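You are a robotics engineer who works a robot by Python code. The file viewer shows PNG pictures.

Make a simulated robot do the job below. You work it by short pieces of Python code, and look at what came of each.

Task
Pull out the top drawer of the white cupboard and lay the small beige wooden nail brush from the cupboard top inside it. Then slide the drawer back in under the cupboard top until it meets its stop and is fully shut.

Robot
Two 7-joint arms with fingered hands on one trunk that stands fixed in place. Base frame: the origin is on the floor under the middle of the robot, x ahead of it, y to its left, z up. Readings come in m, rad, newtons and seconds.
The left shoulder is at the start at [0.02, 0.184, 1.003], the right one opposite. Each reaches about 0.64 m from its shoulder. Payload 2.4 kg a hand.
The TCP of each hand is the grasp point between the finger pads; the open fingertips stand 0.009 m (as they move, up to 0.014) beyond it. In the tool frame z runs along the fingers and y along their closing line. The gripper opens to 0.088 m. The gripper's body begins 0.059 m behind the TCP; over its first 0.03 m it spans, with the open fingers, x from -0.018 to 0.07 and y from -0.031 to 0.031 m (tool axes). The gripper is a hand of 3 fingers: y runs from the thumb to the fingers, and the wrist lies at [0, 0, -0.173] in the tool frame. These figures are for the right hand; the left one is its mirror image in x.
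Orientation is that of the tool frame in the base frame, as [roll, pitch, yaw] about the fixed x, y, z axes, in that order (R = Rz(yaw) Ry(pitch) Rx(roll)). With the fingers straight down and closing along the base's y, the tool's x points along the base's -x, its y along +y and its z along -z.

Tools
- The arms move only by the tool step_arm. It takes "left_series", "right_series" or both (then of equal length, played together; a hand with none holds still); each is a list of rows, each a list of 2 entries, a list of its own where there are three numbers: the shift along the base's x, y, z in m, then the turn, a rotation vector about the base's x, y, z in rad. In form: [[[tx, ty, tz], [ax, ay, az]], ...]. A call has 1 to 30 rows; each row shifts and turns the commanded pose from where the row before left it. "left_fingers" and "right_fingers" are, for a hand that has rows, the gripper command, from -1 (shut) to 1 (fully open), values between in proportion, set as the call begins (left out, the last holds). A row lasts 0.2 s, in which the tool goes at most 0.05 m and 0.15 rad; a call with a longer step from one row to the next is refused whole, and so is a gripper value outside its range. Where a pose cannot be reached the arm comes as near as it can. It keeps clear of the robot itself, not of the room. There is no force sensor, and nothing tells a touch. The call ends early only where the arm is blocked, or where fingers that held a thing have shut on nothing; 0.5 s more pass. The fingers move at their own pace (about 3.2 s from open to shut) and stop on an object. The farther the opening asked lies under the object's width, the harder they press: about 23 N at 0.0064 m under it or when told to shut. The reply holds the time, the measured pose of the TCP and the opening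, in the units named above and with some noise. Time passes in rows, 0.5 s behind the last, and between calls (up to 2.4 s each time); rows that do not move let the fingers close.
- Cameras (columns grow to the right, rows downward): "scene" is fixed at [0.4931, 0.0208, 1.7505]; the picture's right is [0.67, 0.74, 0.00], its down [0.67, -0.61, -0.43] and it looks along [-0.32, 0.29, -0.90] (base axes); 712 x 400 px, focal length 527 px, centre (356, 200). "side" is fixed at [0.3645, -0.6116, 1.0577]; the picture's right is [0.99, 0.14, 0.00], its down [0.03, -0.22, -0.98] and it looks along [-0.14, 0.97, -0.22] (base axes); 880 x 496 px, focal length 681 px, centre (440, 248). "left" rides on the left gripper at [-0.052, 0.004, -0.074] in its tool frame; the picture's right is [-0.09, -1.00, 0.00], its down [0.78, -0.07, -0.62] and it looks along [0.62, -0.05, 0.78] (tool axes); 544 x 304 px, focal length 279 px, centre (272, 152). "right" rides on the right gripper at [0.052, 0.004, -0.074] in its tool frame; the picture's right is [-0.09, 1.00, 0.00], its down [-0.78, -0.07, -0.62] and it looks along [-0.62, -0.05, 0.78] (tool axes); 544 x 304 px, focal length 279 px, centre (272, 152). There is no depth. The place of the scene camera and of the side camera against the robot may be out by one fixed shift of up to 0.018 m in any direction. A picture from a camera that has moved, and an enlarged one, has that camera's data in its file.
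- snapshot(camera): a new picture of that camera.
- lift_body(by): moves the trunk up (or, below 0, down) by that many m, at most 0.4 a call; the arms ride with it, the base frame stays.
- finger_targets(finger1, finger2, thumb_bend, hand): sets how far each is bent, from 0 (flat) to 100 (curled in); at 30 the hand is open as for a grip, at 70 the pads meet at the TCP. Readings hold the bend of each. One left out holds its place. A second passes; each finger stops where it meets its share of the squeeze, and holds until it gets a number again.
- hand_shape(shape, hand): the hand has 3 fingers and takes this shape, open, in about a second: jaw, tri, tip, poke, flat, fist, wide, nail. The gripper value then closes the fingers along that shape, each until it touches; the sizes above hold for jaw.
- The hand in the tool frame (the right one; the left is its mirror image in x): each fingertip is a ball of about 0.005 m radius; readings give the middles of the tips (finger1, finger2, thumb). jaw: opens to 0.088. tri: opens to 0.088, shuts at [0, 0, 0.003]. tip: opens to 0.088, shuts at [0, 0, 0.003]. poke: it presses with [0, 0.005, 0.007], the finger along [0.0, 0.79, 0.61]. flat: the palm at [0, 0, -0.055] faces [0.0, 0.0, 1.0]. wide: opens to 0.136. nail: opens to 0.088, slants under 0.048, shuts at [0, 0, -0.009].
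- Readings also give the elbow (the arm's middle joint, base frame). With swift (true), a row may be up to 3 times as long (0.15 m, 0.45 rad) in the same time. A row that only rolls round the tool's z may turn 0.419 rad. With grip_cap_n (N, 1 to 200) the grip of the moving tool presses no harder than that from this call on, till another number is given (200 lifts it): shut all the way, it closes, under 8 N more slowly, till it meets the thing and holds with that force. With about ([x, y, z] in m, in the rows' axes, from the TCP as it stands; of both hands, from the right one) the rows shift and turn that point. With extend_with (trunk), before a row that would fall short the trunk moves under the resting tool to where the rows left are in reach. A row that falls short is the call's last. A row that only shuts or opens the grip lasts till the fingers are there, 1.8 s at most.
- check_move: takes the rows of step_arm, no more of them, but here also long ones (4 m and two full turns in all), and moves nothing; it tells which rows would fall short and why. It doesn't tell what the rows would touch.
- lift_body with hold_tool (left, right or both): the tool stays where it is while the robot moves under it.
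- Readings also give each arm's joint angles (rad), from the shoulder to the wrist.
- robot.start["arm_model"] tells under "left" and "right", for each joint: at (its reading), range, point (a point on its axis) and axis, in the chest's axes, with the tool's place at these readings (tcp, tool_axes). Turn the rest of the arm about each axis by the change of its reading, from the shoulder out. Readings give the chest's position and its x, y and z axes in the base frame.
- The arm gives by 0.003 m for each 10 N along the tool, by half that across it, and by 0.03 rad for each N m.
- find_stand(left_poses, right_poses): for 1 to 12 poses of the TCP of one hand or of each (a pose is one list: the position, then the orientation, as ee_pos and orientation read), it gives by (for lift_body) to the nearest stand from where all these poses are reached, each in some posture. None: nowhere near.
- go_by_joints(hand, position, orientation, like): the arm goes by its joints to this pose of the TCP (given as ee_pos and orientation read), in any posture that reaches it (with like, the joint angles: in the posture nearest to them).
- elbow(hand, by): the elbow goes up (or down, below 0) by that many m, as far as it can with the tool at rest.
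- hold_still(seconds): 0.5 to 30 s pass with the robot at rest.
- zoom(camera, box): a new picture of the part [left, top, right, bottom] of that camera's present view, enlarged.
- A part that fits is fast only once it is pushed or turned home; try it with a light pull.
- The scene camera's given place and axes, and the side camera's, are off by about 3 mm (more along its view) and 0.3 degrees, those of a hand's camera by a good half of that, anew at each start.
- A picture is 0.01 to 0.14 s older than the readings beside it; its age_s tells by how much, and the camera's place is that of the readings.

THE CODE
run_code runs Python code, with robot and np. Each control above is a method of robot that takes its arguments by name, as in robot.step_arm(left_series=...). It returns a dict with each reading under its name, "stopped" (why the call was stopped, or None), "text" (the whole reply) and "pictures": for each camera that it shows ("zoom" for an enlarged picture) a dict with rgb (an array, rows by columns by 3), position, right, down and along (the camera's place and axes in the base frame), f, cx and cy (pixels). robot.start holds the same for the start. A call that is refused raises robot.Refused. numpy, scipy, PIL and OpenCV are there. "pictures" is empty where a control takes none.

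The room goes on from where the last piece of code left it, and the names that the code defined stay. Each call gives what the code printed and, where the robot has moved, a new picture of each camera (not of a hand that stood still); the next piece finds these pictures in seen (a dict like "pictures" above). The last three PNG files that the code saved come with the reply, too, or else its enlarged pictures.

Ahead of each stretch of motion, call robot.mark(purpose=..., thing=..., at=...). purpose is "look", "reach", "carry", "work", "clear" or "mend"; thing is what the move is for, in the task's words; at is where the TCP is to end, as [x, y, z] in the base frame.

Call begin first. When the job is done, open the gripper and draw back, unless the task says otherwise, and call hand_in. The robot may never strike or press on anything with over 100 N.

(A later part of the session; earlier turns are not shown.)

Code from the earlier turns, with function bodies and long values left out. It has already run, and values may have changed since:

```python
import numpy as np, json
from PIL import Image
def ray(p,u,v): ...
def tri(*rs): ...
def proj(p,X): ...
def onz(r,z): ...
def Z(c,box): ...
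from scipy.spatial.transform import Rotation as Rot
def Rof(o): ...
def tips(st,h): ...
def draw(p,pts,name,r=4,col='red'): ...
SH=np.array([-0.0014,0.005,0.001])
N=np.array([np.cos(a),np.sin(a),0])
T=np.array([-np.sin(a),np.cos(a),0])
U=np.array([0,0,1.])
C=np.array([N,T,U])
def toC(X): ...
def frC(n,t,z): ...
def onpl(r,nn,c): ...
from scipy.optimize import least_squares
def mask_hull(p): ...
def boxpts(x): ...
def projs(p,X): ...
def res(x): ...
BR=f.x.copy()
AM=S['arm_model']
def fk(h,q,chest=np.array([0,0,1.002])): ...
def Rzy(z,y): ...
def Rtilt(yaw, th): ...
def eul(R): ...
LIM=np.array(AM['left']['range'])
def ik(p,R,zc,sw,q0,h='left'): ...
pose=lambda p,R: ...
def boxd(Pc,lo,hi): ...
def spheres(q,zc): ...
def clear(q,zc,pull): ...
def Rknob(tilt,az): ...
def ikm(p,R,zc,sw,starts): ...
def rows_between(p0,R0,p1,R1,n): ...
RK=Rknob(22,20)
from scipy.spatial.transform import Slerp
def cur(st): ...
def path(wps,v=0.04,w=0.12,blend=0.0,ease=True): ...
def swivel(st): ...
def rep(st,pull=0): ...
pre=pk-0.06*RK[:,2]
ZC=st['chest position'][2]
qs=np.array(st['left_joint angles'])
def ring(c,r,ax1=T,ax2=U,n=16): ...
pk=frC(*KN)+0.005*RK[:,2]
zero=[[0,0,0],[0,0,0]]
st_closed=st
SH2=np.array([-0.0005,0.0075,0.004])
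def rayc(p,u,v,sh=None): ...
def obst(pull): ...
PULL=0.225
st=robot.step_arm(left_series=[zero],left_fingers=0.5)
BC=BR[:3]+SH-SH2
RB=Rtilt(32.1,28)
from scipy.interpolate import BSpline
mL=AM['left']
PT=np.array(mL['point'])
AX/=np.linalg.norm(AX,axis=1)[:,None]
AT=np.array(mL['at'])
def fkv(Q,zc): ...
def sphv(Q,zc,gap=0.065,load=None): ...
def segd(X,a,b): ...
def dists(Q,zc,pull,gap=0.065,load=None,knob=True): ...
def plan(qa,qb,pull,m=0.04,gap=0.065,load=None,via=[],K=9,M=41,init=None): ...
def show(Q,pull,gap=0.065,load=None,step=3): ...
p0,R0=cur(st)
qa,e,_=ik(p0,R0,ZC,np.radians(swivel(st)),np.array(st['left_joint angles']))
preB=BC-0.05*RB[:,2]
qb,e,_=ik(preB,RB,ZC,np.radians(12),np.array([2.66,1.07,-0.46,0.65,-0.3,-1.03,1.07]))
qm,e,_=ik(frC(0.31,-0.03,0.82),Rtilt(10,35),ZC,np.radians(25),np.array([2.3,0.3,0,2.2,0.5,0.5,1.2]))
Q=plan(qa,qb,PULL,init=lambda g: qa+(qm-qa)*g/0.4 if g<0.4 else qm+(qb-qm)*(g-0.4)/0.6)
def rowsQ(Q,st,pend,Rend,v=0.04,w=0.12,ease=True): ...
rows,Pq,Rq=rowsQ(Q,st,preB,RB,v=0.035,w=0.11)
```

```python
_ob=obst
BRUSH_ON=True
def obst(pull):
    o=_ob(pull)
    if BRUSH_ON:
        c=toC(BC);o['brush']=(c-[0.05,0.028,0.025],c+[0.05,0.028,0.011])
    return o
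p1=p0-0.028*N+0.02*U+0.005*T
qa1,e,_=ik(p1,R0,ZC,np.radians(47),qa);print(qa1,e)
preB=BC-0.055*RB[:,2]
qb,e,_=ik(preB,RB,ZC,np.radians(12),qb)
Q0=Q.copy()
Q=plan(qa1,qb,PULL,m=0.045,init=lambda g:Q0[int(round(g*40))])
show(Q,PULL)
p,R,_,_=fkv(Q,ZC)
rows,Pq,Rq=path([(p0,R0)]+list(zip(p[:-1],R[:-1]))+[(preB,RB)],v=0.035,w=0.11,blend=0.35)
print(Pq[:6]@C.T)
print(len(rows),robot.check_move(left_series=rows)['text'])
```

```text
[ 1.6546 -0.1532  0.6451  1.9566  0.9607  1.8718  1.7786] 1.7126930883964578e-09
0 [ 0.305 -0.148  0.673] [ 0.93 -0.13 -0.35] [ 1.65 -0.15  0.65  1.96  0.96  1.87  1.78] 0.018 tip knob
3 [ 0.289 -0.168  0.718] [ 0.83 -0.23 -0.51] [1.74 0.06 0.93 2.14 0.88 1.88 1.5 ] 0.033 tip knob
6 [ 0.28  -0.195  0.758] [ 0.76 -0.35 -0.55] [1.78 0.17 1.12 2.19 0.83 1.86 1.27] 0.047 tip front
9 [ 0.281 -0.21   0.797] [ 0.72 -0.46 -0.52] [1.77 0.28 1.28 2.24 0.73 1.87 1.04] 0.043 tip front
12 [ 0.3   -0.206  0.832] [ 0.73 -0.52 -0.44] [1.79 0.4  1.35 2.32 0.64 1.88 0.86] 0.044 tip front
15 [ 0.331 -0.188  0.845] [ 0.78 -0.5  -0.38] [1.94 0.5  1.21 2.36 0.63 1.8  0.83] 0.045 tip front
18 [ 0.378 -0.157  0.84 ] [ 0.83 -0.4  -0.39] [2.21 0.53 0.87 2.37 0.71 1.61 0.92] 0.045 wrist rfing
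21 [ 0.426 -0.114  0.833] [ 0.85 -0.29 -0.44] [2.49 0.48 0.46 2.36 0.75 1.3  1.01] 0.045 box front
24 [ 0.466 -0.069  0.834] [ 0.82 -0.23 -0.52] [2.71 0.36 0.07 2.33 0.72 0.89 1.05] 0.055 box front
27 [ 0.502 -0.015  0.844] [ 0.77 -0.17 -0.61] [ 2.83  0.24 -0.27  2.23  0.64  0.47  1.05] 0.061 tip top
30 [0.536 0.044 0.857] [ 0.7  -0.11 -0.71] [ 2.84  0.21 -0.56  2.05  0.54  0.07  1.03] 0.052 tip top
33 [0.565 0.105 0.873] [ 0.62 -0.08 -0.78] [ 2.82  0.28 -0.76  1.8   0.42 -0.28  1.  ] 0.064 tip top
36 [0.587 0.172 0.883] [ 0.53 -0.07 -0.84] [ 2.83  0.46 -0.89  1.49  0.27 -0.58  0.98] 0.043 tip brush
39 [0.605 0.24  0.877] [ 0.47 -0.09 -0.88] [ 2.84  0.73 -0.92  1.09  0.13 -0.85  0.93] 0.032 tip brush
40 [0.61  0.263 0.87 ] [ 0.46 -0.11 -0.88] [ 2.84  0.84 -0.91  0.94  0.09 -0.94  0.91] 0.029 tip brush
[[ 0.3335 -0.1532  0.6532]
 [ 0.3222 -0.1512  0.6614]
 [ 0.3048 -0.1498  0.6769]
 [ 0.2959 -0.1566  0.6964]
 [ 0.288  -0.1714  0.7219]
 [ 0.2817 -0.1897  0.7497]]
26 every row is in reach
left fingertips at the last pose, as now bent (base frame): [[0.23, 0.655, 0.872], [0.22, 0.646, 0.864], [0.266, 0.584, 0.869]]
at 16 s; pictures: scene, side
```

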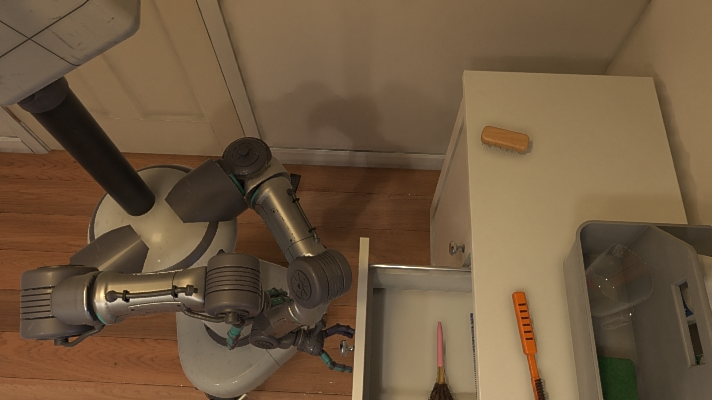

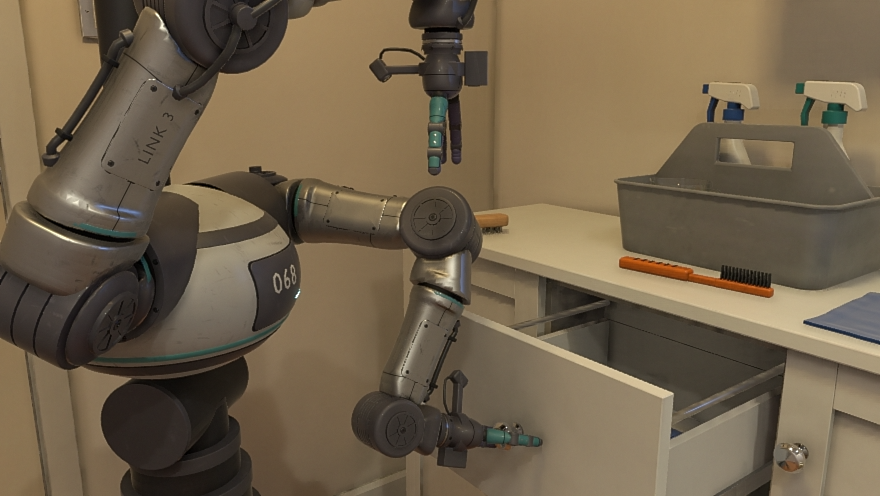

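```python
p,R,_,_=fkv(Q0,ZC)
W=[(p0,R0),(frC(0.308,-0.148,0.677),R[1]),(frC(0.305,-0.128,0.735),R[3]),(frC(0.310,-0.103,0.797),R[6]),(frC(0.337,-0.078,0.826),R[9]),(frC(0.376,-0.055,0.835),R[12]),(frC(0.415,-0.031,0.838),R[15]),
   (frC(0.448,-0.003,0.84),R[18]),(frC(0.476,0.028,0.845),R[21]),(frC(0.502,0.063,0.852),R[24]),(frC(0.527,0.10,0.86),R[27]),(frC(0.549,0.136,0.867),R[30]),(frC(0.571,0.174,0.873),R[33]),(frC(0.59,0.215,0.876),R[36]),(preB,RB)]
rows,Pq,Rq=path(W,v=0.035,w=0.11,blend=0.5)
def follow(Pq,Rq,q,sws):
    out=[]
    for p_,R_,sw in zip(Pq,Rq,sws):
        q,e,_=ik(p_,R_,ZC,np.radians(sw),q);out.append(q)
    return np.array(out)
def follow_min(Pq,Rq,q):
    out=[]
    for p_,R_ in zip(Pq,Rq):
        qp=q.copy()
        def r(x):
            pp,RR,_,_=fkv(x[None],ZC);return np.r_[(pp[0]-p_)*10,Rot.from_matrix(RR[0]@R_.T).as_rotvec(),(x-qp)*0.02]
        q=least_squares(r,np.clip(q,LIM[:,0]+1e-3,LIM[:,1]-1e-3),bounds=(LIM[:,0],LIM[:,1])).x;out.append(q)
    return np.array(out)
show(follow_min(Pq,Rq,qa),PULL,step=1)
print(len(rows),robot.check_move(left_series=rows)['text'])
```

```text
0 [ 0.333 -0.153  0.653] [ 0.93 -0.13 -0.35] [ 1.62 -0.12  0.56  1.85  0.88  1.77  1.74] 0.002 tip front
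1 [ 0.324 -0.151  0.663] [ 0.92 -0.12 -0.38] [ 1.66 -0.12  0.61  1.91  0.93  1.78  1.72] 0.012 tip front
2 [ 0.31  -0.145  0.685] [ 0.89 -0.09 -0.44] [ 1.74 -0.09  0.7   2.03  1.01  1.8   1.68] 0.022 tip knob
3 [ 0.306 -0.134  0.716] [ 0.86 -0.07 -0.5 ] [ 1.87 -0.01  0.79  2.16  1.11  1.79  1.6 ] 0.025 elbow rfing
4 [ 0.306 -0.122  0.749] [ 0.84 -0.04 -0.55] [1.99 0.09 0.88 2.27 1.21 1.77 1.49] 0.03 tip front
5 [ 0.309 -0.11   0.78 ] [ 0.81 -0.01 -0.58] [2.11 0.2  0.95 2.34 1.32 1.76 1.35] 0.027 tip front
6 [ 0.32  -0.094  0.806] [ 0.8   0.04 -0.59] [2.2  0.3  0.98 2.38 1.4  1.77 1.2 ] 0.031 tip front
7 [ 0.341 -0.076  0.824] [ 0.82  0.11 -0.57] [2.28 0.39 0.94 2.39 1.42 1.79 1.07] 0.036 fore rfing
8 [ 0.369 -0.059  0.833] [ 0.84  0.17 -0.51] [2.32 0.46 0.85 2.38 1.36 1.82 0.97] 0.034 wrist rfing
9 [ 0.398 -0.041  0.837] [ 0.85  0.22 -0.48] [2.36 0.55 0.74 2.37 1.27 1.81 0.87] 0.04 wrist rfing
10 [ 0.426 -0.021  0.839] [ 0.84  0.23 -0.49] [2.43 0.68 0.64 2.37 1.17 1.76 0.73] 0.056 wrist rfing
11 [0.451 0.001 0.841] [ 0.82  0.21 -0.54] [2.55 0.86 0.53 2.36 1.08 1.69 0.54] 0.063 box front
12 [0.474 0.026 0.845] [ 0.79  0.17 -0.6 ] [2.72 1.06 0.41 2.33 1.02 1.62 0.31] 0.076 box front
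13 [0.495 0.053 0.85 ] [ 0.76  0.14 -0.64] [2.93 1.29 0.3  2.28 0.97 1.62 0.02] 0.072 tip top
14 [0.514 0.081 0.856] [ 0.73  0.11 -0.68] [ 2.97  1.6   0.47  2.19  0.88  1.74 -0.37] 0.063 tip top
15 [0.532 0.109 0.862] [ 0.69  0.07 -0.72] [ 2.97  1.74  0.63  2.08  0.88  1.76 -0.66] 0.059 tip top
16 [0.55  0.138 0.867] [ 0.64  0.03 -0.76] [ 2.97  1.79  0.75  1.92  0.93  1.75 -0.89] 0.06 tip top
17 [0.567 0.167 0.872] [ 0.59 -0.01 -0.8 ] [ 2.97  1.79  0.82  1.73  0.99  1.73 -1.09] 0.04 tip brush
18 [0.582 0.198 0.874] [ 0.54 -0.04 -0.84] [ 2.97  1.74  0.87  1.51  1.06  1.71 -1.29] 0.031 tip brush
19 [0.596 0.229 0.874] [ 0.5  -0.07 -0.86] [ 2.97  1.68  0.87  1.27  1.12  1.66 -1.48] 0.03 tip brush
20 [0.605 0.252 0.872] [ 0.47 -0.09 -0.88] [ 2.95  1.61  0.85  1.07  1.2   1.61 -1.63] 0.027 tip brush
21 [0.61  0.263 0.87 ] [ 0.46 -0.11 -0.88] [ 2.93  1.56  0.82  0.94  1.27  1.57 -1.71] 0.029 tip brush
21 every row is in reach
left fingertips at the last pose, as now bent (base frame): [[0.23, 0.655, 0.872], [0.22, 0.646, 0.864], [0.266, 0.584, 0.869]]
at 16 s; pictures: scene, side
```

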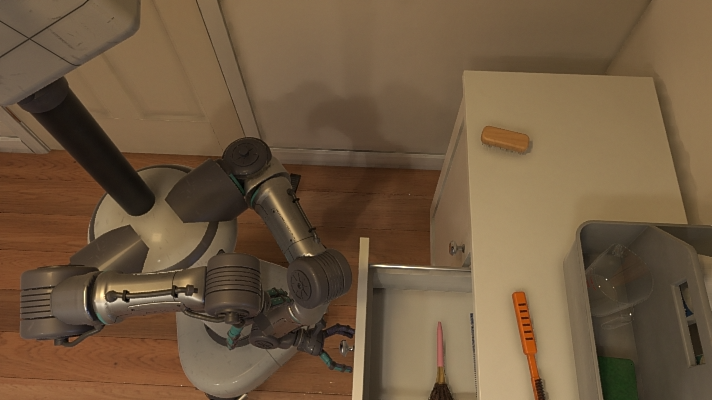

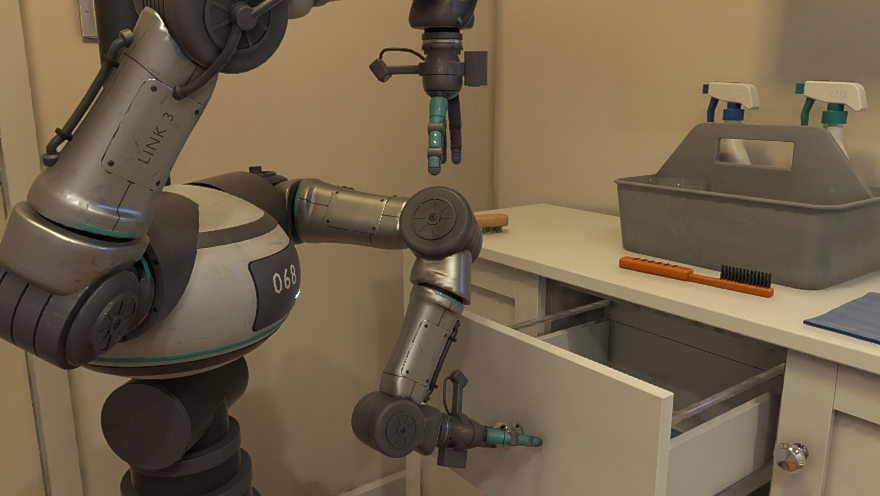

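```python
pA,RA,_,_=fk('left',qs,np.array([0,0,ZC]))
_,Pa,Ra=path([(pA,RA),(pA+(pre-pA)*0.5+0.02*N,Slerp([0,1],Rot.from_matrix([RA,RK]))(0.4).as_matrix()),(pre,RK)],v=0.04,w=0.12,blend=1.5)
print(follow_min(Pa,Ra,qs)[-1])
_,Pa,Ra=path([(pk,RK),(pk-0.2*N,RK)],v=0.015)
print(follow_min(Pa,Ra,np.array(st_closed['left_joint angles']))[-1])
def sl(Ra,Rb,s): return Slerp([0,1],Rot.from_matrix([Ra,Rb]))(s).as_matrix()
cands={}
for nm_,(yw,th) in {'a':(15,40),'b':(0,35),'c':(25,30)}.items():
    Rm=Rtilt(yw,th)
    W=[(p0,R0),(frC(0.308,-0.147,0.677),sl(R0,Rm,0.08)),(frC(0.303,-0.115,0.74),sl(R0,Rm,0.4)),(frC(0.312,-0.075,0.805),sl(R0,Rm,0.7)),(frC(0.36,-0.035,0.83),sl(R0,Rm,0.95)),(frC(0.44,0.03,0.845),sl(Rm,RB,0.3)),(frC(0.58,0.20,0.878),sl(Rm,RB,0.85)),(preB,RB)]
    rows,Pq,Rq=path(W,v=0.035,w=0.11,blend=0.5);cands[nm_]=rows
    print(nm_);show(follow_min(Pq,Rq,qa),PULL,step=2)
    print(len(rows),robot.check_move(left_series=rows)['text'][:200])
```

```text
[ 1.8986 -0.4014 -0.5633  1.6655  2.8623 -0.355   0.0469]
[1.5862 0.0302 0.6175 1.8399 0.7335 1.7912 1.6241]
a
0 [ 0.333 -0.153  0.653] [ 0.93 -0.13 -0.35] [ 1.62 -0.12  0.56  1.85  0.88  1.77  1.74] 0.002 tip front
2 [ 0.31  -0.143  0.683] [ 0.9  -0.17 -0.4 ] [ 1.74 -0.11  0.64  2.07  0.93  1.81  1.73] 0.022 tip knob
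4 [ 0.304 -0.118  0.734] [ 0.82 -0.25 -0.51] [1.99 0.05 0.73 2.42 0.95 1.73 1.59] 0.024 tip front
6 [ 0.312 -0.095  0.787] [ 0.74 -0.13 -0.65] [2.22 0.35 0.92 2.51 1.22 1.62 1.1 ] 0.02 tip front
8 [ 0.354 -0.055  0.826] [ 0.52 -0.18 -0.83] [2.35 1.03 1.05 2.51 1.37 1.53 0.22] 0.04 tip front
10 [ 0.401 -0.005  0.838] [ 0.52 -0.27 -0.81] [ 2.38  1.5   1.11  2.51  1.28  1.56 -0.27] 0.059 tip front
12 [0.449 0.041 0.847] [ 0.53 -0.25 -0.81] [ 2.41  1.71  1.17  2.35  1.27  1.6  -0.61] 0.093 tip front
14 [0.492 0.094 0.857] [ 0.52 -0.21 -0.83] [ 2.44  1.79  1.24  2.11  1.29  1.65 -0.9 ] 0.073 tip top
16 [0.536 0.146 0.868] [ 0.5  -0.17 -0.85] [ 2.45  1.78  1.29  1.8   1.28  1.67 -1.16] 0.06 tip top
18 [0.578 0.2   0.876] [ 0.48 -0.14 -0.87] [ 2.46  1.69  1.31  1.42  1.26  1.65 -1.41] 0.031 tip brush
20 [0.604 0.252 0.872] [ 0.46 -0.11 -0.88] [ 2.46  1.6   1.3   1.04  1.25  1.59 -1.66] 0.027 tip brush
21 [0.61  0.263 0.87 ] [ 0.46 -0.11 -0.88] [ 2.45  1.57  1.3   0.94  1.26  1.57 -1.72] 0.029 tip brush
21 left hand would fall short: row 5, 6, 7, 8, 9, 10, 11, 12, 13, 14, 15, 16, 17, 18, 19, 20, 21 (row 5: joint 4 at its end (1 is at the shoulder); short by 0.012 m and 0.035 rad; another posture of the 
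b
0 [ 0.333 -0.153  0.653] [ 0.93 -0.13 -0.35] [ 1.62 -0.12  0.56  1.85  0.88  1.77  1.74] 0.002 tip front
2 [ 0.31  -0.144  0.681] [ 0.9  -0.19 -0.4 ] [ 1.73 -0.11  0.63  2.07  0.91  1.8   1.72] 0.02 tip knob
4 [ 0.305 -0.125  0.72 ] [ 0.82 -0.28 -0.5 ] [1.95 0.   0.67 2.38 0.88 1.72 1.61] 0.022 tip front
6 [ 0.307 -0.11   0.759] [ 0.76 -0.24 -0.61] [2.17 0.2  0.78 2.51 1.02 1.58 1.28] 0.016 tip front
8 [ 0.321 -0.088  0.805] [ 0.55 -0.19 -0.81] [2.32 0.7  0.98 2.51 1.32 1.44 0.51] 0.023 tip front
10 [ 0.357 -0.049  0.827] [ 0.37 -0.34 -0.86] [ 2.36  1.29  1.09  2.51  1.41  1.4  -0.26] 0.04 tip front
12 [ 0.398 -0.004  0.837] [ 0.44 -0.37 -0.82] [ 2.38  1.61  1.14  2.49  1.35  1.48 -0.58] 0.055 tip front
14 [0.449 0.041 0.847] [ 0.44 -0.31 -0.84] [ 2.41  1.72  1.2   2.27  1.39  1.57 -0.85] 0.089 tip front
16 [0.492 0.094 0.857] [ 0.45 -0.26 -0.85] [ 2.43  1.78  1.26  2.04  1.38  1.64 -1.06] 0.07 tip top
18 [0.536 0.146 0.868] [ 0.46 -0.21 -0.86] [ 2.44  1.76  1.3   1.75  1.34  1.68 -1.26] 0.06 tip top
20 [0.578 0.2   0.876] [ 0.46 -0.15 -0.87] [ 2.45  1.67  1.32  1.39  1.29  1.66 -1.46] 0.031 tip brush
22 [0.604 0.252 0.872] [ 0.46 -0.11 -0.88] [ 2.44  1.59  1.32  1.03  1.26  1.59 -1.67] 0.027 tip brush
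23 [0.61  0.263 0.87 ] [ 0.46 -0.11 -0.88] [ 2.44  1.57  1.31  0.94  1.26  1.57 -1.72] 0.029 tip brush
23 left hand would fall short: row 6, 7, 8, 9, 10, 11, 12, 13, 14, 15, 16, 17, 18, 19, 20, 21, 22, 23 (row 6: joint 4 at its end (1 is at the shoulder); short by 0.025 m and 0.105 rad; another posture of
c
0 [ 0.333 -0.153  0.653] [ 0.93 -0.13 -0.35] [ 1.62 -0.12  0.56  1.85  0.88  1.77  1.74] 0.002 tip front
2 [ 0.31  -0.143  0.683] [ 0.89 -0.16 -0.42] [ 1.74 -0.09  0.66  2.07  0.95  1.8   1.72] 0.022 tip knob
4 [ 0.304 -0.118  0.733] [ 0.8  -0.19 -0.57] [2.   0.1  0.78 2.39 1.01 1.69 1.55] 0.026 tip front
6 [ 0.311 -0.091  0.786] [ 0.68 -0.12 -0.72] [2.26 0.43 0.92 2.51 1.27 1.53 1.1 ] 0.02 tip front
8 [ 0.347 -0.052  0.823] [ 0.51 -0.13 -0.85] [2.43 0.96 0.96 2.51 1.43 1.49 0.4 ] 0.035 tip front
10 [ 0.396 -0.006  0.837] [ 0.48 -0.17 -0.86] [ 2.54  1.36  0.93  2.46  1.39  1.59 -0.09] 0.057 tip front
12 [0.447 0.04  0.847] [ 0.47 -0.15 -0.87] [ 2.59  1.59  0.97  2.27  1.36  1.69 -0.47] 0.094 tip front
14 [0.491 0.092 0.857] [ 0.46 -0.14 -0.87] [ 2.62  1.72  1.05  2.06  1.31  1.75 -0.8 ] 0.074 tip top
16 [0.535 0.145 0.867] [ 0.46 -0.13 -0.88] [ 2.65  1.74  1.11  1.77  1.26  1.75 -1.1 ] 0.062 tip top
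18 [0.577 0.199 0.876] [ 0.46 -0.12 -0.88] [ 2.66  1.67  1.13  1.4   1.23  1.69 -1.39] 0.031 tip brush
20 [0.604 0.252 0.872] [ 0.46 -0.11 -0.88] [ 2.65  1.59  1.12  1.04  1.24  1.6  -1.65] 0.027 tip brush
21 [0.61  0.263 0.87 ] [ 0.46 -0.11 -0.88] [ 2.64  1.56  1.11  0.94  1.26  1.57 -1.71] 0.029 tip brush
21 left hand would fall short: row 6, 7, 8, 9, 10, 11, 12, 13, 14, 15, 16, 17, 18, 19, 20, 21 (row 6: joint 4 at its end (1 is at the shoulder); short by 0.033 m and 0.105 rad; another posture of the arm
at 16 s; pictures: scene, side
```

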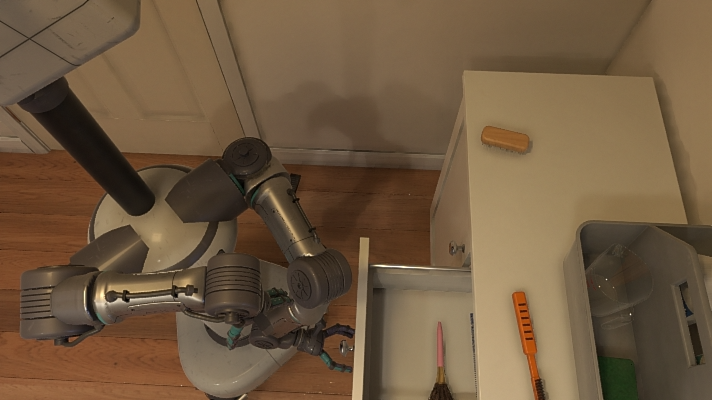

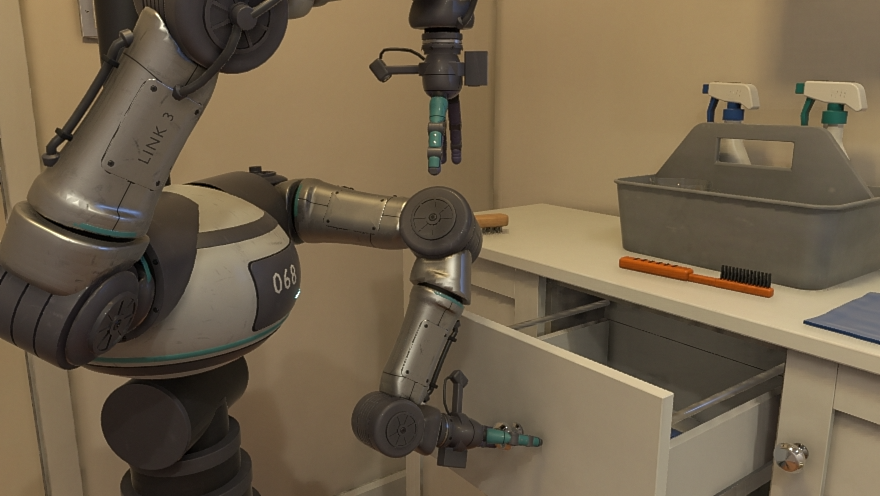

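```python
def nullv(Q):
    p,R,pts,axs=fkv(Q,ZC)
    J=np.stack([np.concatenate([np.cross(axs[i],p-pts[i]),axs[i]],1) for i in range(7)],2)
    n=np.stack([(-1)**i*np.linalg.det(np.delete(J,i,2)) for i in range(7)],1)
    return n/np.linalg.norm(n,axis=1)[:,None]
def swq(Q):
    p,R,pts,axs=fkv(Q,ZC);ax=pts[5]-pts[1];ax/=np.linalg.norm(ax,axis=1)[:,None];up=U-ax*(ax@U)[:,None];up/=np.linalg.norm(up,axis=1)[:,None];lf=np.cross(up,ax);e=pts[3]-pts[1]
    return np.arctan2((e*lf).sum(1),(e*up).sum(1))
def plan2(qa,pe,Re,Qi,pull,m=0.04,gap=0.065,load=None,K=10,M=41,sw=30,wsw=0.3,rate=0.15,extra=None,wp=10,nfev=80):
    k=3;kn=np.r_[[0]*k,np.linspace(0,1,K-k+1),[1]*k];s=np.linspace(0,1,M);B=BSpline(kn,np.eye(K),k)(s)
    da,nm,_,_=dists(np.array([qa,Qi[-1]]),ZC,pull,gap,load)
    need={kk:np.minimum(m,np.minimum(v[0][None]+s[:,None]*rate,v[1][None]+(1-s[:,None])*rate)) for kk,v in da.items()}
    def Qof(x): return B@np.r_[[qa],x.reshape(-1,7)]
    def r(x):
        Q=Qof(x);d,_,p,R=dists(Q,ZC,pull,gap,load);dq=np.diff(Q,axis=0)
        o=[dq.ravel()*0.5,np.diff(p,axis=0).ravel()*wp,np.diff(p,2,axis=0).ravel()*25,np.diff(R,axis=0).ravel()*1.5,
           (np.maximum(0,Q-(np.maximum(LIM[:,1]-0.2,qa)))+np.maximum(0,np.minimum(LIM[:,0]+0.25,qa)-Q)).ravel()*1.5,
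           (nullv((Q[1:]+Q[:-1])/2)*dq).sum(1)*6,(p[-1]-pe)*200,Rot.from_matrix(R[-1]@Re.T).as_rotvec()*30,(swq(Q[-1:])-np.radians(sw))*wsw]
        for kk in d: o.append(np.sqrt((np.maximum(0,need[kk]-d[kk])**2).sum(1))*25)
        if extra: o.append(extra(s,p,R,Q))
        return np.concatenate(o)
    Qr=np.c_[[np.interp(s,np.linspace(0,1,len(Qi)),Qi[:,j]) for j in range(7)]].T
    x0=np.linalg.lstsq(B,Qr,rcond=None)[0][1:]
    f=least_squares(r,x0.ravel(),max_nfev=nfev);print('cost',f.cost);return Qof(f.x)
import time;t0=time.time()
qa1,e,_=ik(p1,R0,ZC,np.radians(43),qa)
Q=plan2(qa1,preB,RB,Q0,PULL,m=0.035,rate=0.1);print(time.time()-t0)
show(Q,PULL);print(np.degrees(swq(Q))[::4])
p,R,_,_=fkv(Q,ZC)
rows,Pq,Rq=path([(p0,R0)]+list(zip(p[:-1],R[:-1]))+[(preB,RB)],v=0.035,w=0.11,blend=0.35)
Qf=follow_min(Pq,Rq,qa);show(Qf,PULL,step=2);print(np.degrees(swq(Qf)))
print(len(rows),robot.check_move(left_series=rows)['text'])
```

```text
cost 1.148997560900849
6.568716526031494
0 [ 0.305 -0.148  0.673] [ 0.93 -0.13 -0.35] [ 1.69 -0.2   0.61  1.96  1.01  1.82  1.81] 0.018 tip knob
3 [ 0.3   -0.127  0.728] [ 0.81 -0.1  -0.58] [1.95 0.07 0.84 2.27 1.12 1.71 1.7 ] 0.035 tip front
6 [ 0.305 -0.112  0.783] [ 0.77 -0.05 -0.64] [2.16 0.24 0.97 2.37 1.32 1.67 1.48] 0.032 tip front
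9 [ 0.331 -0.097  0.819] [ 0.83  0.02 -0.55] [2.28 0.3  0.93 2.38 1.37 1.74 1.35] 0.031 tip front
12 [ 0.376 -0.084  0.838] [ 0.92  0.07 -0.39] [2.34 0.33 0.77 2.36 1.24 1.78 1.27] 0.038 fore rfing
15 [ 0.432 -0.064  0.841] [ 0.96  0.06 -0.28] [2.38 0.42 0.52 2.34 0.96 1.72 1.18] 0.038 box front
18 [ 0.485 -0.037  0.841] [ 0.97  0.   -0.23] [2.47 0.54 0.25 2.32 0.66 1.56 1.08] 0.04 box front
21 [ 0.528 -0.008  0.845] [ 0.97 -0.07 -0.24] [ 2.61  0.65 -0.    2.26  0.43  1.32  0.97] 0.044 tip top
24 [0.565 0.025 0.843] [ 0.94 -0.08 -0.33] [ 2.74  0.69 -0.2   2.13  0.38  0.99  0.84] 0.034 tip top
27 [0.596 0.06  0.845] [ 0.88 -0.06 -0.47] [ 2.8   0.64 -0.37  1.94  0.49  0.61  0.68] 0.036 tip top
30 [0.615 0.098 0.856] [ 0.81 -0.06 -0.58] [ 2.8   0.55 -0.56  1.77  0.61  0.22  0.6 ] 0.046 tip top
33 [0.62  0.145 0.868] [ 0.73 -0.06 -0.68] [ 2.77  0.49 -0.77  1.6   0.64 -0.15  0.61] 0.05 tip brush
36 [0.618 0.194 0.876] [ 0.63 -0.07 -0.78] [ 2.73  0.53 -0.95  1.38  0.59 -0.52  0.66] 0.033 tip brush
39 [0.612 0.246 0.873] [ 0.5  -0.1  -0.86] [ 2.68  0.68 -1.06  1.07  0.51 -0.87  0.72] 0.028 tip brush
40 [0.61  0.263 0.87 ] [ 0.46 -0.11 -0.88] [ 2.67  0.76 -1.08  0.94  0.49 -0.98  0.73] 0.029 tip brush
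[43.0343 49.897  47.9097 41.4373 35.6033 32.0526 29.5662 20.9323  6.6512
 -3.6467 -7.0072]
0 [ 0.333 -0.153  0.653] [ 0.93 -0.13 -0.35] [ 1.62 -0.12  0.56  1.85  0.88  1.77  1.74] 0.002 tip front
2 [ 0.306 -0.146  0.677] [ 0.91 -0.13 -0.38] [ 1.68 -0.13  0.66  2.    0.96  1.85  1.78] 0.02 tip knob
4 [ 0.301 -0.129  0.723] [ 0.82 -0.1  -0.57] [1.9  0.08 0.85 2.26 1.08 1.76 1.69] 0.035 tip front
6 [ 0.308 -0.11   0.788] [ 0.77 -0.04 -0.63] [2.13 0.28 1.01 2.37 1.31 1.74 1.44] 0.032 tip front
8 [ 0.348 -0.092  0.829] [ 0.87  0.05 -0.49] [2.25 0.35 0.93 2.37 1.31 1.83 1.3 ] 0.034 tip front
10 [ 0.409 -0.073  0.841] [ 0.94  0.07 -0.32] [2.31 0.44 0.68 2.35 1.05 1.82 1.18] 0.047 box front
12 [ 0.472 -0.045  0.84 ] [ 0.97  0.02 -0.24] [2.41 0.59 0.38 2.33 0.7  1.66 1.04] 0.035 box front
14 [ 0.529 -0.006  0.845] [ 0.97 -0.06 -0.24] [2.61 0.75 0.04 2.25 0.41 1.35 0.87] 0.043 tip top
16 [0.578 0.038 0.843] [ 0.92 -0.07 -0.39] [ 2.8   0.77 -0.23  2.06  0.44  0.89  0.65] 0.035 tip top
18 [0.612 0.092 0.854] [ 0.82 -0.06 -0.56] [ 2.83  0.6  -0.5   1.8   0.68  0.31  0.48] 0.044 tip top
20 [0.619 0.158 0.871] [ 0.71 -0.06 -0.7 ] [ 2.75  0.48 -0.84  1.55  0.69 -0.26  0.58] 0.041 tip brush
22 [0.614 0.226 0.875] [ 0.55 -0.09 -0.83] [ 2.69  0.61 -1.04  1.2   0.57 -0.75  0.68] 0.031 tip brush
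24 [0.61  0.263 0.87 ] [ 0.46 -0.11 -0.88] [ 2.65  0.75 -1.1   0.94  0.52 -0.99  0.72] 0.029 tip brush
[42.437  44.2384 47.2333 49.4071 51.5648 53.0957 53.0649 51.1271 48.6635
 46.0528 43.5832 41.3608 39.5141 38.4384 37.962  36.9345 34.3459 29.2239
 19.3151  7.8564 -0.0675 -4.641  -7.1543 -8.2164 -8.6326]
24 every row is in reach
left fingertips at the last pose, as now bent (base frame): [[0.23, 0.655, 0.872], [0.219, 0.646, 0.864], [0.266, 0.584, 0.869]]
at 16 s; pictures: scene, side
```

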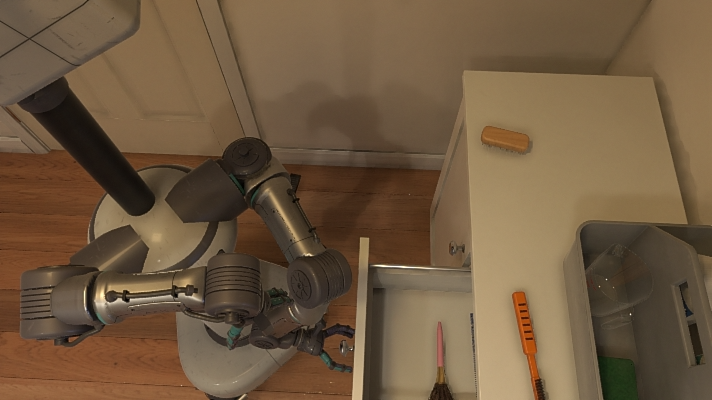

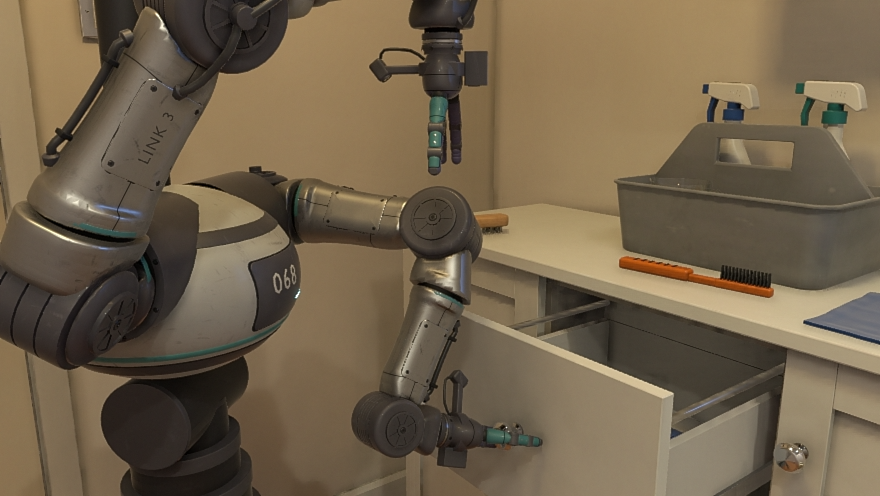

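```python
robot.mark(purpose='reach',thing='small beige wooden nail brush',at=BC.tolist())
st=robot.step_arm(left_series=rows);rep(st,PULL)
lc=robot.snapshot(camera='left')['pictures']['left']
x=BR.copy();x[:3]=BC
u,v=proj(lc,BC);print(u,v,BC)
draw(lc,boxpts(x)[::5],None,r=1).resize((1088,608),Image.LANCZOS).save('a.png')
zs5=Z('side',[400,130,560,250]);draw(zs5,[x_+SH2 for x_ in tips(st,'left')],'b.png')
zc5=Z('scene',[420,80,580,180]);draw(zc5,[x_+SH2 for x_ in tips(st,'left')],'c.png')
```

```text
stopped None t 21.5 p [0.247  0.6179 0.8703] C [0.6118 0.2617 0.8703] z [ 0.4575 -0.1028 -0.8833] gap 0.065 [40.0, 40.0, 40.0]
 tips [[-0.0074, 0.0387, 0.003], [0.0085, 0.0379, 0.0036], [-0.0006, -0.0389, 0.0013]]
 q [2.663, 0.75, -1.089, 0.944, 0.496, -0.984, 0.73] elbow [0.1027, 0.3661, 1.0471] sw -6 chest [0.0006, -0.0004, 0.9124] (0.074, 'hand', 'brush')
272.7276670194015 69.47494750225586 [0.2666 0.6309 0.8217]
at 22 s; pictures: scene, left, side, a.png, b.png, c.png
```

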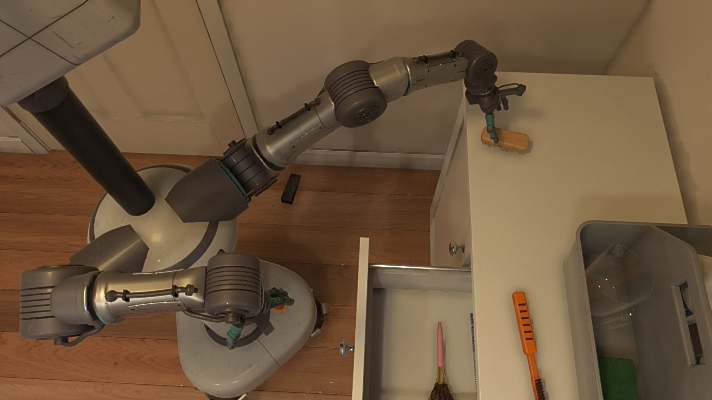

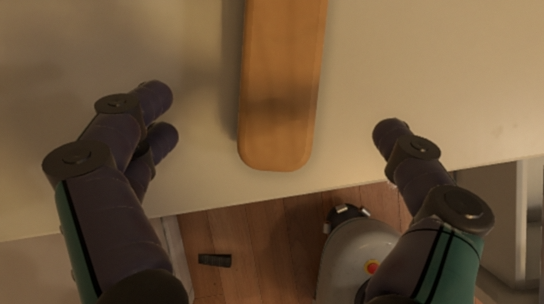

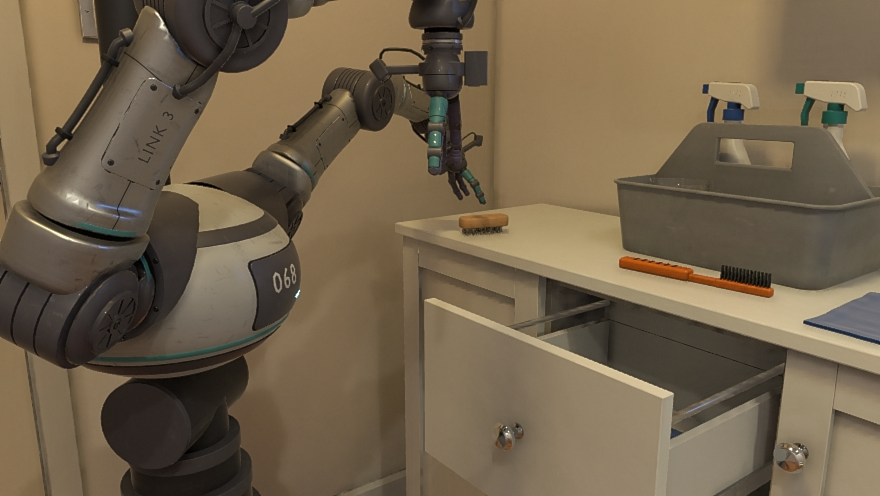

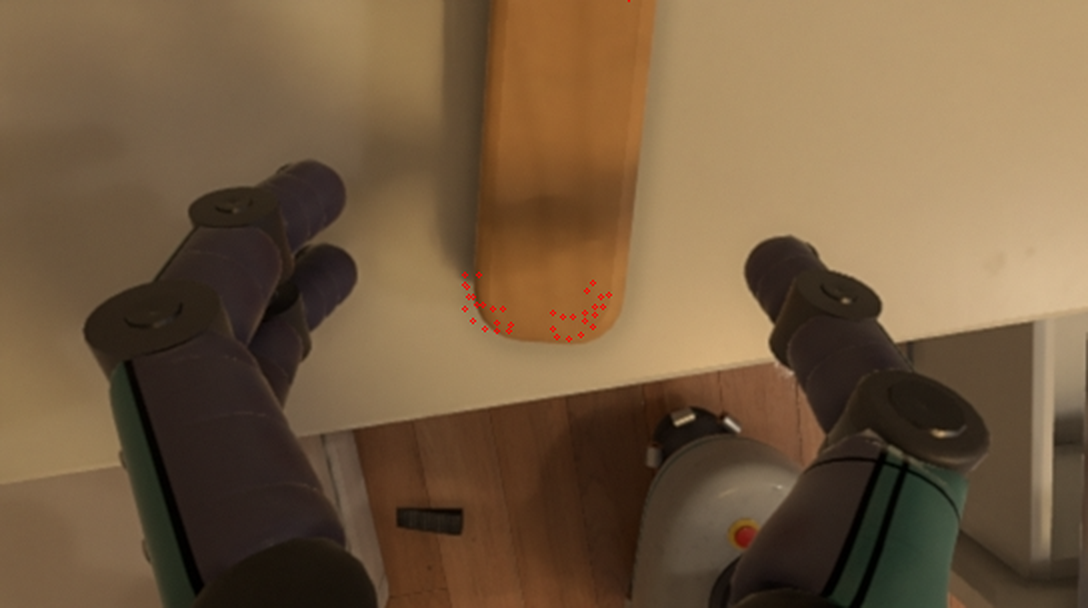

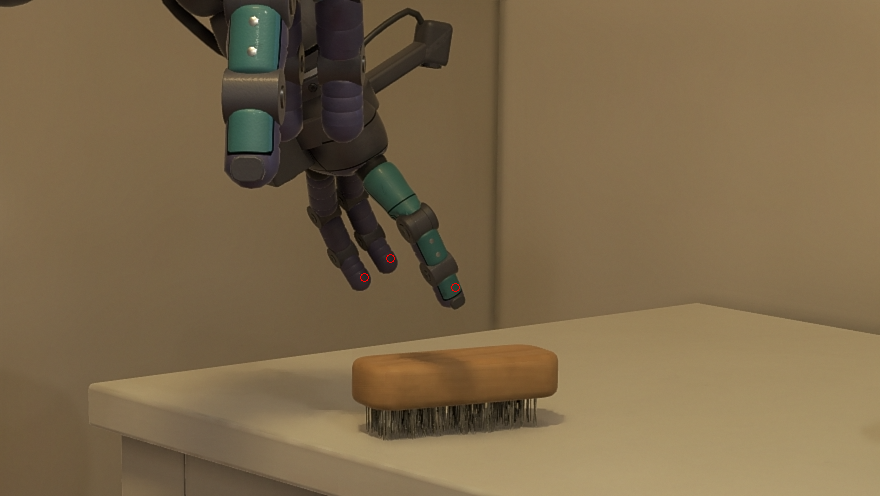

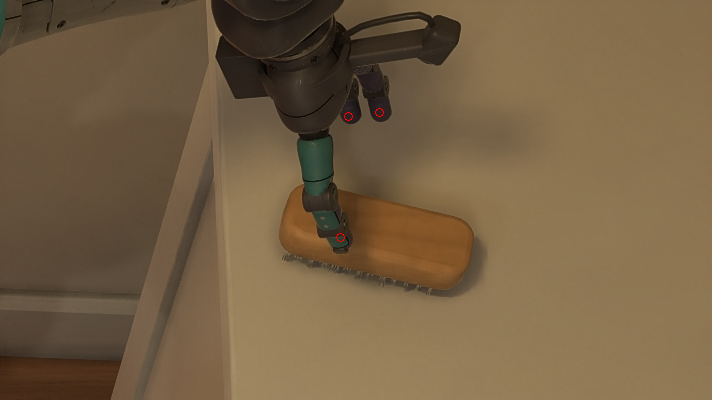

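```python
hb=np.array([np.cos(BR[3]),np.sin(BR[3]),0]);lb=np.array([-hb[1],hb[0],0])
E=np.array([onz(ray(lc,u/2,v/2),0.831) for u,v in [(491,0),(478,270),(655,0),(628,280),(555,343)]])
print(np.c_[(E-BC)@hb,(E-BC)@lb])
off=((E[:4]-BC)@lb).mean();along=(E[4]-BC)@hb+BR[4]/2
print(off,along)
assert abs(off)<0.008 and abs(along)<0.008
BC2=BC+off*lb+along*hb;BC2[2]=0.8232
pg=BC2-0.003*RB[:,2]
robot.mark(purpose='reach',thing='small beige wooden nail brush',at=pg.tolist())
rows,_,_=path([cur(st),(pg,RB)],v=0.018)
ck=robot.check_move(left_series=rows);print(ck['text'])
if 'every row is in reach' in ck['text']:
    st=robot.step_arm(left_series=rows);rep(st,PULL)
    if np.linalg.norm(cur(st)[0]-pg)<0.004:
        st=robot.step_arm(left_series=[zero],left_fingers=-1,grip_cap_n=15);rep(st,PULL)
zs5=Z('side',[430,170,540,250]);zc5=Z('scene',[450,95,570,170])
```

```text
[[ 0.0266  0.014 ]
 [-0.0314  0.0137]
 [ 0.0295 -0.0211]
 [-0.0313 -0.0214]
 [-0.0476 -0.0055]]
-0.003696288889208643 5.007209326102213e-05
every row is in reach
left fingertips at the last pose, as now bent (base frame): [[0.252, 0.663, 0.827], [0.24, 0.655, 0.82], [0.286, 0.594, 0.825]]
stopped None t 22.8 p [0.2658 0.6269 0.8244] C [0.6315 0.2548 0.8244] z [ 0.4583 -0.111  -0.8818] gap 0.065 [40.0, 40.0, 40.0]
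 tips [[-0.0074, 0.0387, 0.003], [0.0085, 0.0379, 0.0036], [-0.0006, -0.0389, 0.0013]]
 q [2.491, 0.864, -0.946, 0.829, 0.517, -0.929, 0.745] elbow [0.1152, 0.3776, 1.0166] sw -7 chest [0.0007, -0.0004, 0.9123] (0.028, 'hand', 'brush')
stopped None t 25.1 p [0.2662 0.6256 0.8257] C [0.6308 0.2536 0.8257] z [ 0.4583 -0.111  -0.8818] gap 0.0309 [59.0, 59.0, 53.0]
 tips [[-0.0085, 0.0182, 0.0032], [0.0079, 0.018, 0.0035], [0.0001, -0.0243, 0.0016]]
 q [2.491, 0.862, -0.946, 0.833, 0.517, -0.927, 0.745] elbow [0.116, 0.3798, 1.0115] sw -7 chest [0.0006, -0.0004, 0.9123] (0.028, 'hand', 'brush')
at 25 s; pictures: scene, left, side, 075_zoom.png, 076_zoom.png
```

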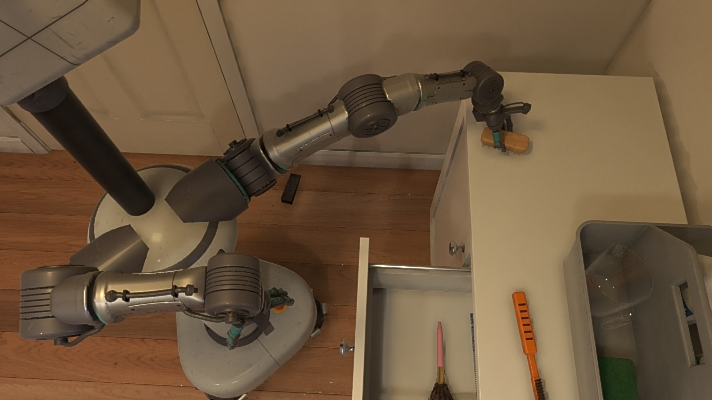

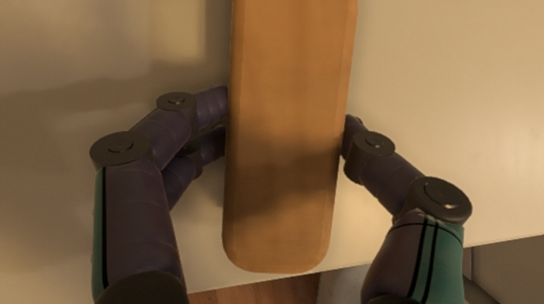

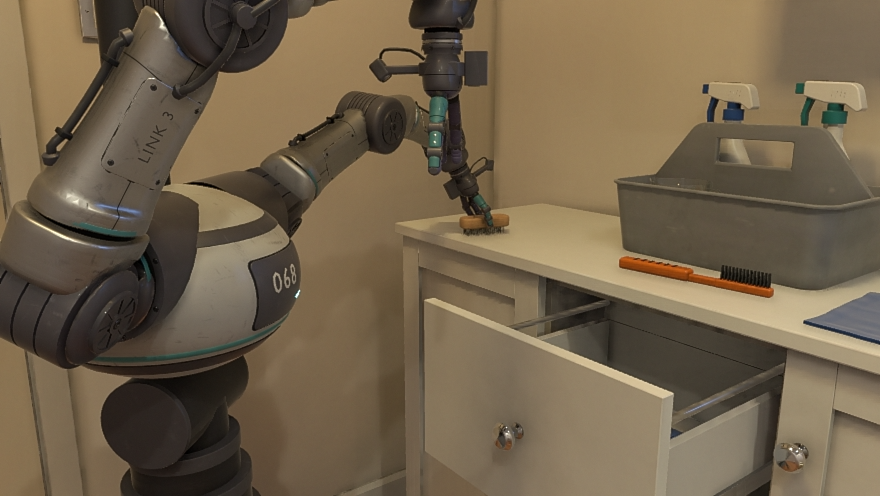

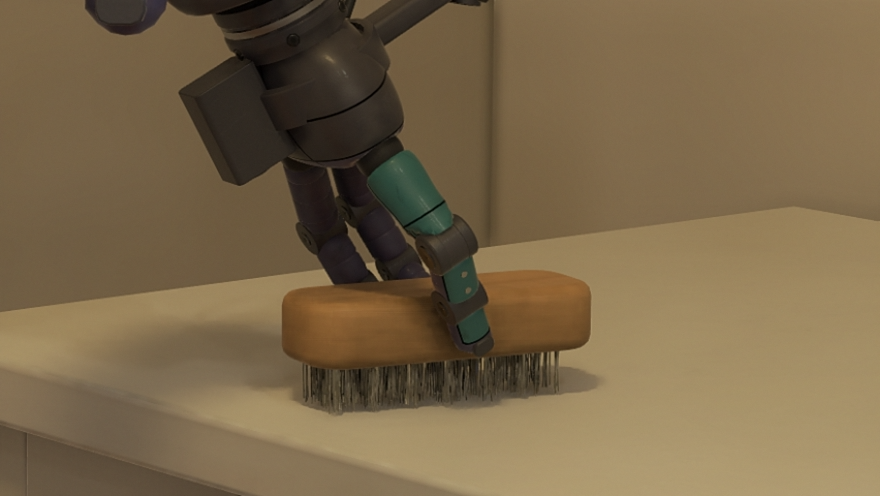

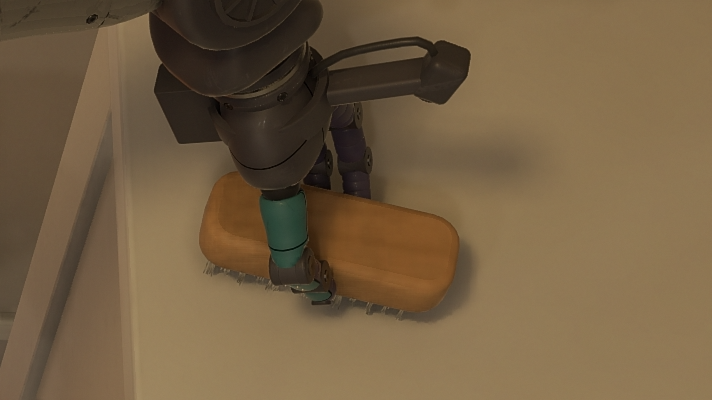

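```python
BRUSH_ON=False
lc_grip=seen['left']
pG,RG=cur(st);qG=np.array(st['left_joint angles'])
load=[RG.T@(BC2+np.array([0,0,-0.006])+hb*d-pG) for d in(-0.03,0,0.03)]
res_={}
for yaw,tt in ((-40,-0.17),(-33,-0.17)):
    RP=Rtilt(yaw,28)
    W=[(pG,RG),(pG+0.045*U-0.008*N,RB),(frC(0.53,0.06,0.875),sl(RB,RP,0.5)),(frC(0.475,-0.11,0.82),sl(RB,RP,0.92)),(frC(0.467,tt+0.02,0.72),RP),(frC(0.465,tt,0.64),RP)]
    rows,Pq,Rq=path(W,v=0.033,w=0.11,blend=0.7);res_[yaw]=rows
    _,P2,R2=path([W[-1],(frC(0.465,tt,0.592),RP)],v=0.02)
    Qf=follow_min(np.r_[Pq,P2[1:]],np.r_[Rq,R2[1:]],qG);show(Qf,PULL,gap=0.04,load=load,step=2);print(np.degrees(swq(Qf)).round())
    print(len(rows),robot.check_move(left_series=rows+[[[0,0,-0.05],[0,0,0]]])['text'])
```

```text
0 [0.631 0.254 0.826] [ 0.46 -0.11 -0.88] [ 2.5   0.86 -0.95  0.85  0.52 -0.92  0.74] -0.002 load top
2 [0.622 0.248 0.858] [ 0.46 -0.12 -0.88] [ 2.58  0.78 -1.01  0.89  0.5  -0.98  0.75] 0.031 load top
4 [0.598 0.203 0.872] [ 0.43 -0.18 -0.88] [ 2.71  0.61 -0.99  1.17  0.48 -0.9   0.63] 0.044 load top
6 [0.571 0.146 0.873] [ 0.39 -0.26 -0.88] [ 2.79  0.49 -0.9   1.42  0.47 -0.82  0.52] 0.046 load top
8 [0.544 0.09  0.874] [ 0.34 -0.32 -0.88] [ 2.83  0.39 -0.79  1.58  0.46 -0.78  0.45] 0.047 load top
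10 [0.521 0.033 0.866] [ 0.28 -0.38 -0.88] [ 2.82  0.34 -0.64  1.68  0.46 -0.73  0.39] 0.042 load top
12 [ 0.503 -0.024  0.848] [ 0.21 -0.42 -0.88] [ 2.75  0.32 -0.47  1.71  0.48 -0.68  0.33] 0.039 load top
14 [ 0.484 -0.081  0.829] [ 0.13 -0.45 -0.88] [ 2.64  0.3  -0.3   1.68  0.49 -0.65  0.29] 0.05 load top
16 [ 0.473 -0.121  0.79 ] [ 0.07 -0.46 -0.88] [ 2.48  0.3  -0.16  1.63  0.5  -0.57  0.22] 0.057 tip top
18 [ 0.468 -0.144  0.733] [ 0.05 -0.47 -0.88] [ 2.27  0.33 -0.04  1.56  0.52 -0.45  0.14] 0.059 knuckle top
20 [ 0.466 -0.162  0.673] [ 0.04 -0.47 -0.88] [ 2.04  0.35  0.08  1.44  0.54 -0.36  0.08] 0.045 knuckle infront
22 [ 0.465 -0.17   0.64 ] [ 0.04 -0.47 -0.88] [ 1.9   0.35  0.14  1.34  0.55 -0.33  0.05] 0.044 knuckle infront
24 [ 0.465 -0.17   0.622] [ 0.04 -0.47 -0.88] [ 1.83  0.35  0.17  1.29  0.55 -0.32  0.03] 0.044 knuckle infront
26 [ 0.465 -0.17   0.597] [ 0.04 -0.47 -0.88] [ 1.73  0.36  0.21  1.21  0.55 -0.31  0.01] 0.043 fore front
27 [ 0.465 -0.17   0.592] [ 0.04 -0.47 -0.88] [ 1.71  0.36  0.22  1.19  0.55 -0.31  0.  ] 0.041 fore front
[-8. -8. -8. -6. -4. -2. -0.  1.  2.  3.  4.  5.  5.  6.  6.  6.  8.  9.
 11. 12. 13. 14. 14. 15. 15. 16. 16. 16.]
22 every row is in reach
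left fingertips at the last pose, as now bent (base frame): [[0.465, 0.218, 0.592], [0.455, 0.227, 0.584], [0.433, 0.19, 0.589]]
0 [0.631 0.254 0.826] [ 0.46 -0.11 -0.88] [ 2.5   0.86 -0.95  0.85  0.52 -0.92  0.74] -0.002 load top
2 [0.622 0.248 0.858] [ 0.46 -0.11 -0.88] [ 2.58  0.78 -1.01  0.89  0.5  -0.98  0.75] 0.031 load top
4 [0.598 0.203 0.872] [ 0.44 -0.17 -0.88] [ 2.7   0.61 -1.    1.18  0.49 -0.89  0.65] 0.044 load top
6 [0.571 0.146 0.873] [ 0.4  -0.24 -0.88] [ 2.78  0.47 -0.91  1.43  0.48 -0.81  0.55] 0.046 load top
8 [0.544 0.09  0.874] [ 0.36 -0.3  -0.88] [ 2.82  0.37 -0.79  1.6   0.48 -0.76  0.49] 0.047 load top
10 [0.521 0.033 0.866] [ 0.3  -0.36 -0.88] [ 2.82  0.31 -0.65  1.71  0.49 -0.7   0.44] 0.041 load top
12 [ 0.503 -0.024  0.848] [ 0.24 -0.4  -0.88] [ 2.75  0.29 -0.48  1.75  0.51 -0.63  0.4 ] 0.037 load top
14 [ 0.484 -0.081  0.829] [ 0.17 -0.44 -0.88] [ 2.65  0.26 -0.32  1.72  0.52 -0.59  0.36] 0.047 load top
16 [ 0.473 -0.121  0.79 ] [ 0.13 -0.45 -0.88] [ 2.5   0.26 -0.17  1.68  0.54 -0.5   0.3 ] 0.057 tip top
18 [ 0.468 -0.144  0.733] [ 0.1  -0.46 -0.88] [ 2.29  0.31 -0.04  1.61  0.56 -0.37  0.22] 0.06 knuckle top
20 [ 0.466 -0.162  0.673] [ 0.1  -0.46 -0.88] [ 2.06  0.34  0.08  1.49  0.57 -0.27  0.16] 0.044 knuckle infront
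22 [ 0.465 -0.17   0.64 ] [ 0.1  -0.46 -0.88] [ 1.92  0.34  0.14  1.39  0.58 -0.24  0.14] 0.043 knuckle infront
24 [ 0.465 -0.17   0.622] [ 0.1  -0.46 -0.88] [ 1.85  0.35  0.17  1.35  0.57 -0.22  0.12] 0.043 knuckle infront
26 [ 0.465 -0.17   0.597] [ 0.1  -0.46 -0.88] [ 1.75  0.36  0.22  1.27  0.57 -0.21  0.09] 0.036 fore front
27 [ 0.465 -0.17   0.592] [ 0.1  -0.46 -0.88] [ 1.72  0.36  0.23  1.25  0.57 -0.2   0.09] 0.035 fore front
[-8. -8. -8. -7. -4. -3. -1.  0.  1.  2.  2.  3.  3.  4.  4.  4.  6.  8.
 10. 12. 13. 14. 15. 15. 16. 17. 17. 18.]
22 every row is in reach
left fingertips at the last pose, as now bent (base frame): [[0.464, 0.22, 0.592], [0.452, 0.228, 0.584], [0.435, 0.189, 0.589]]
at 25 s; pictures: scene, side
```

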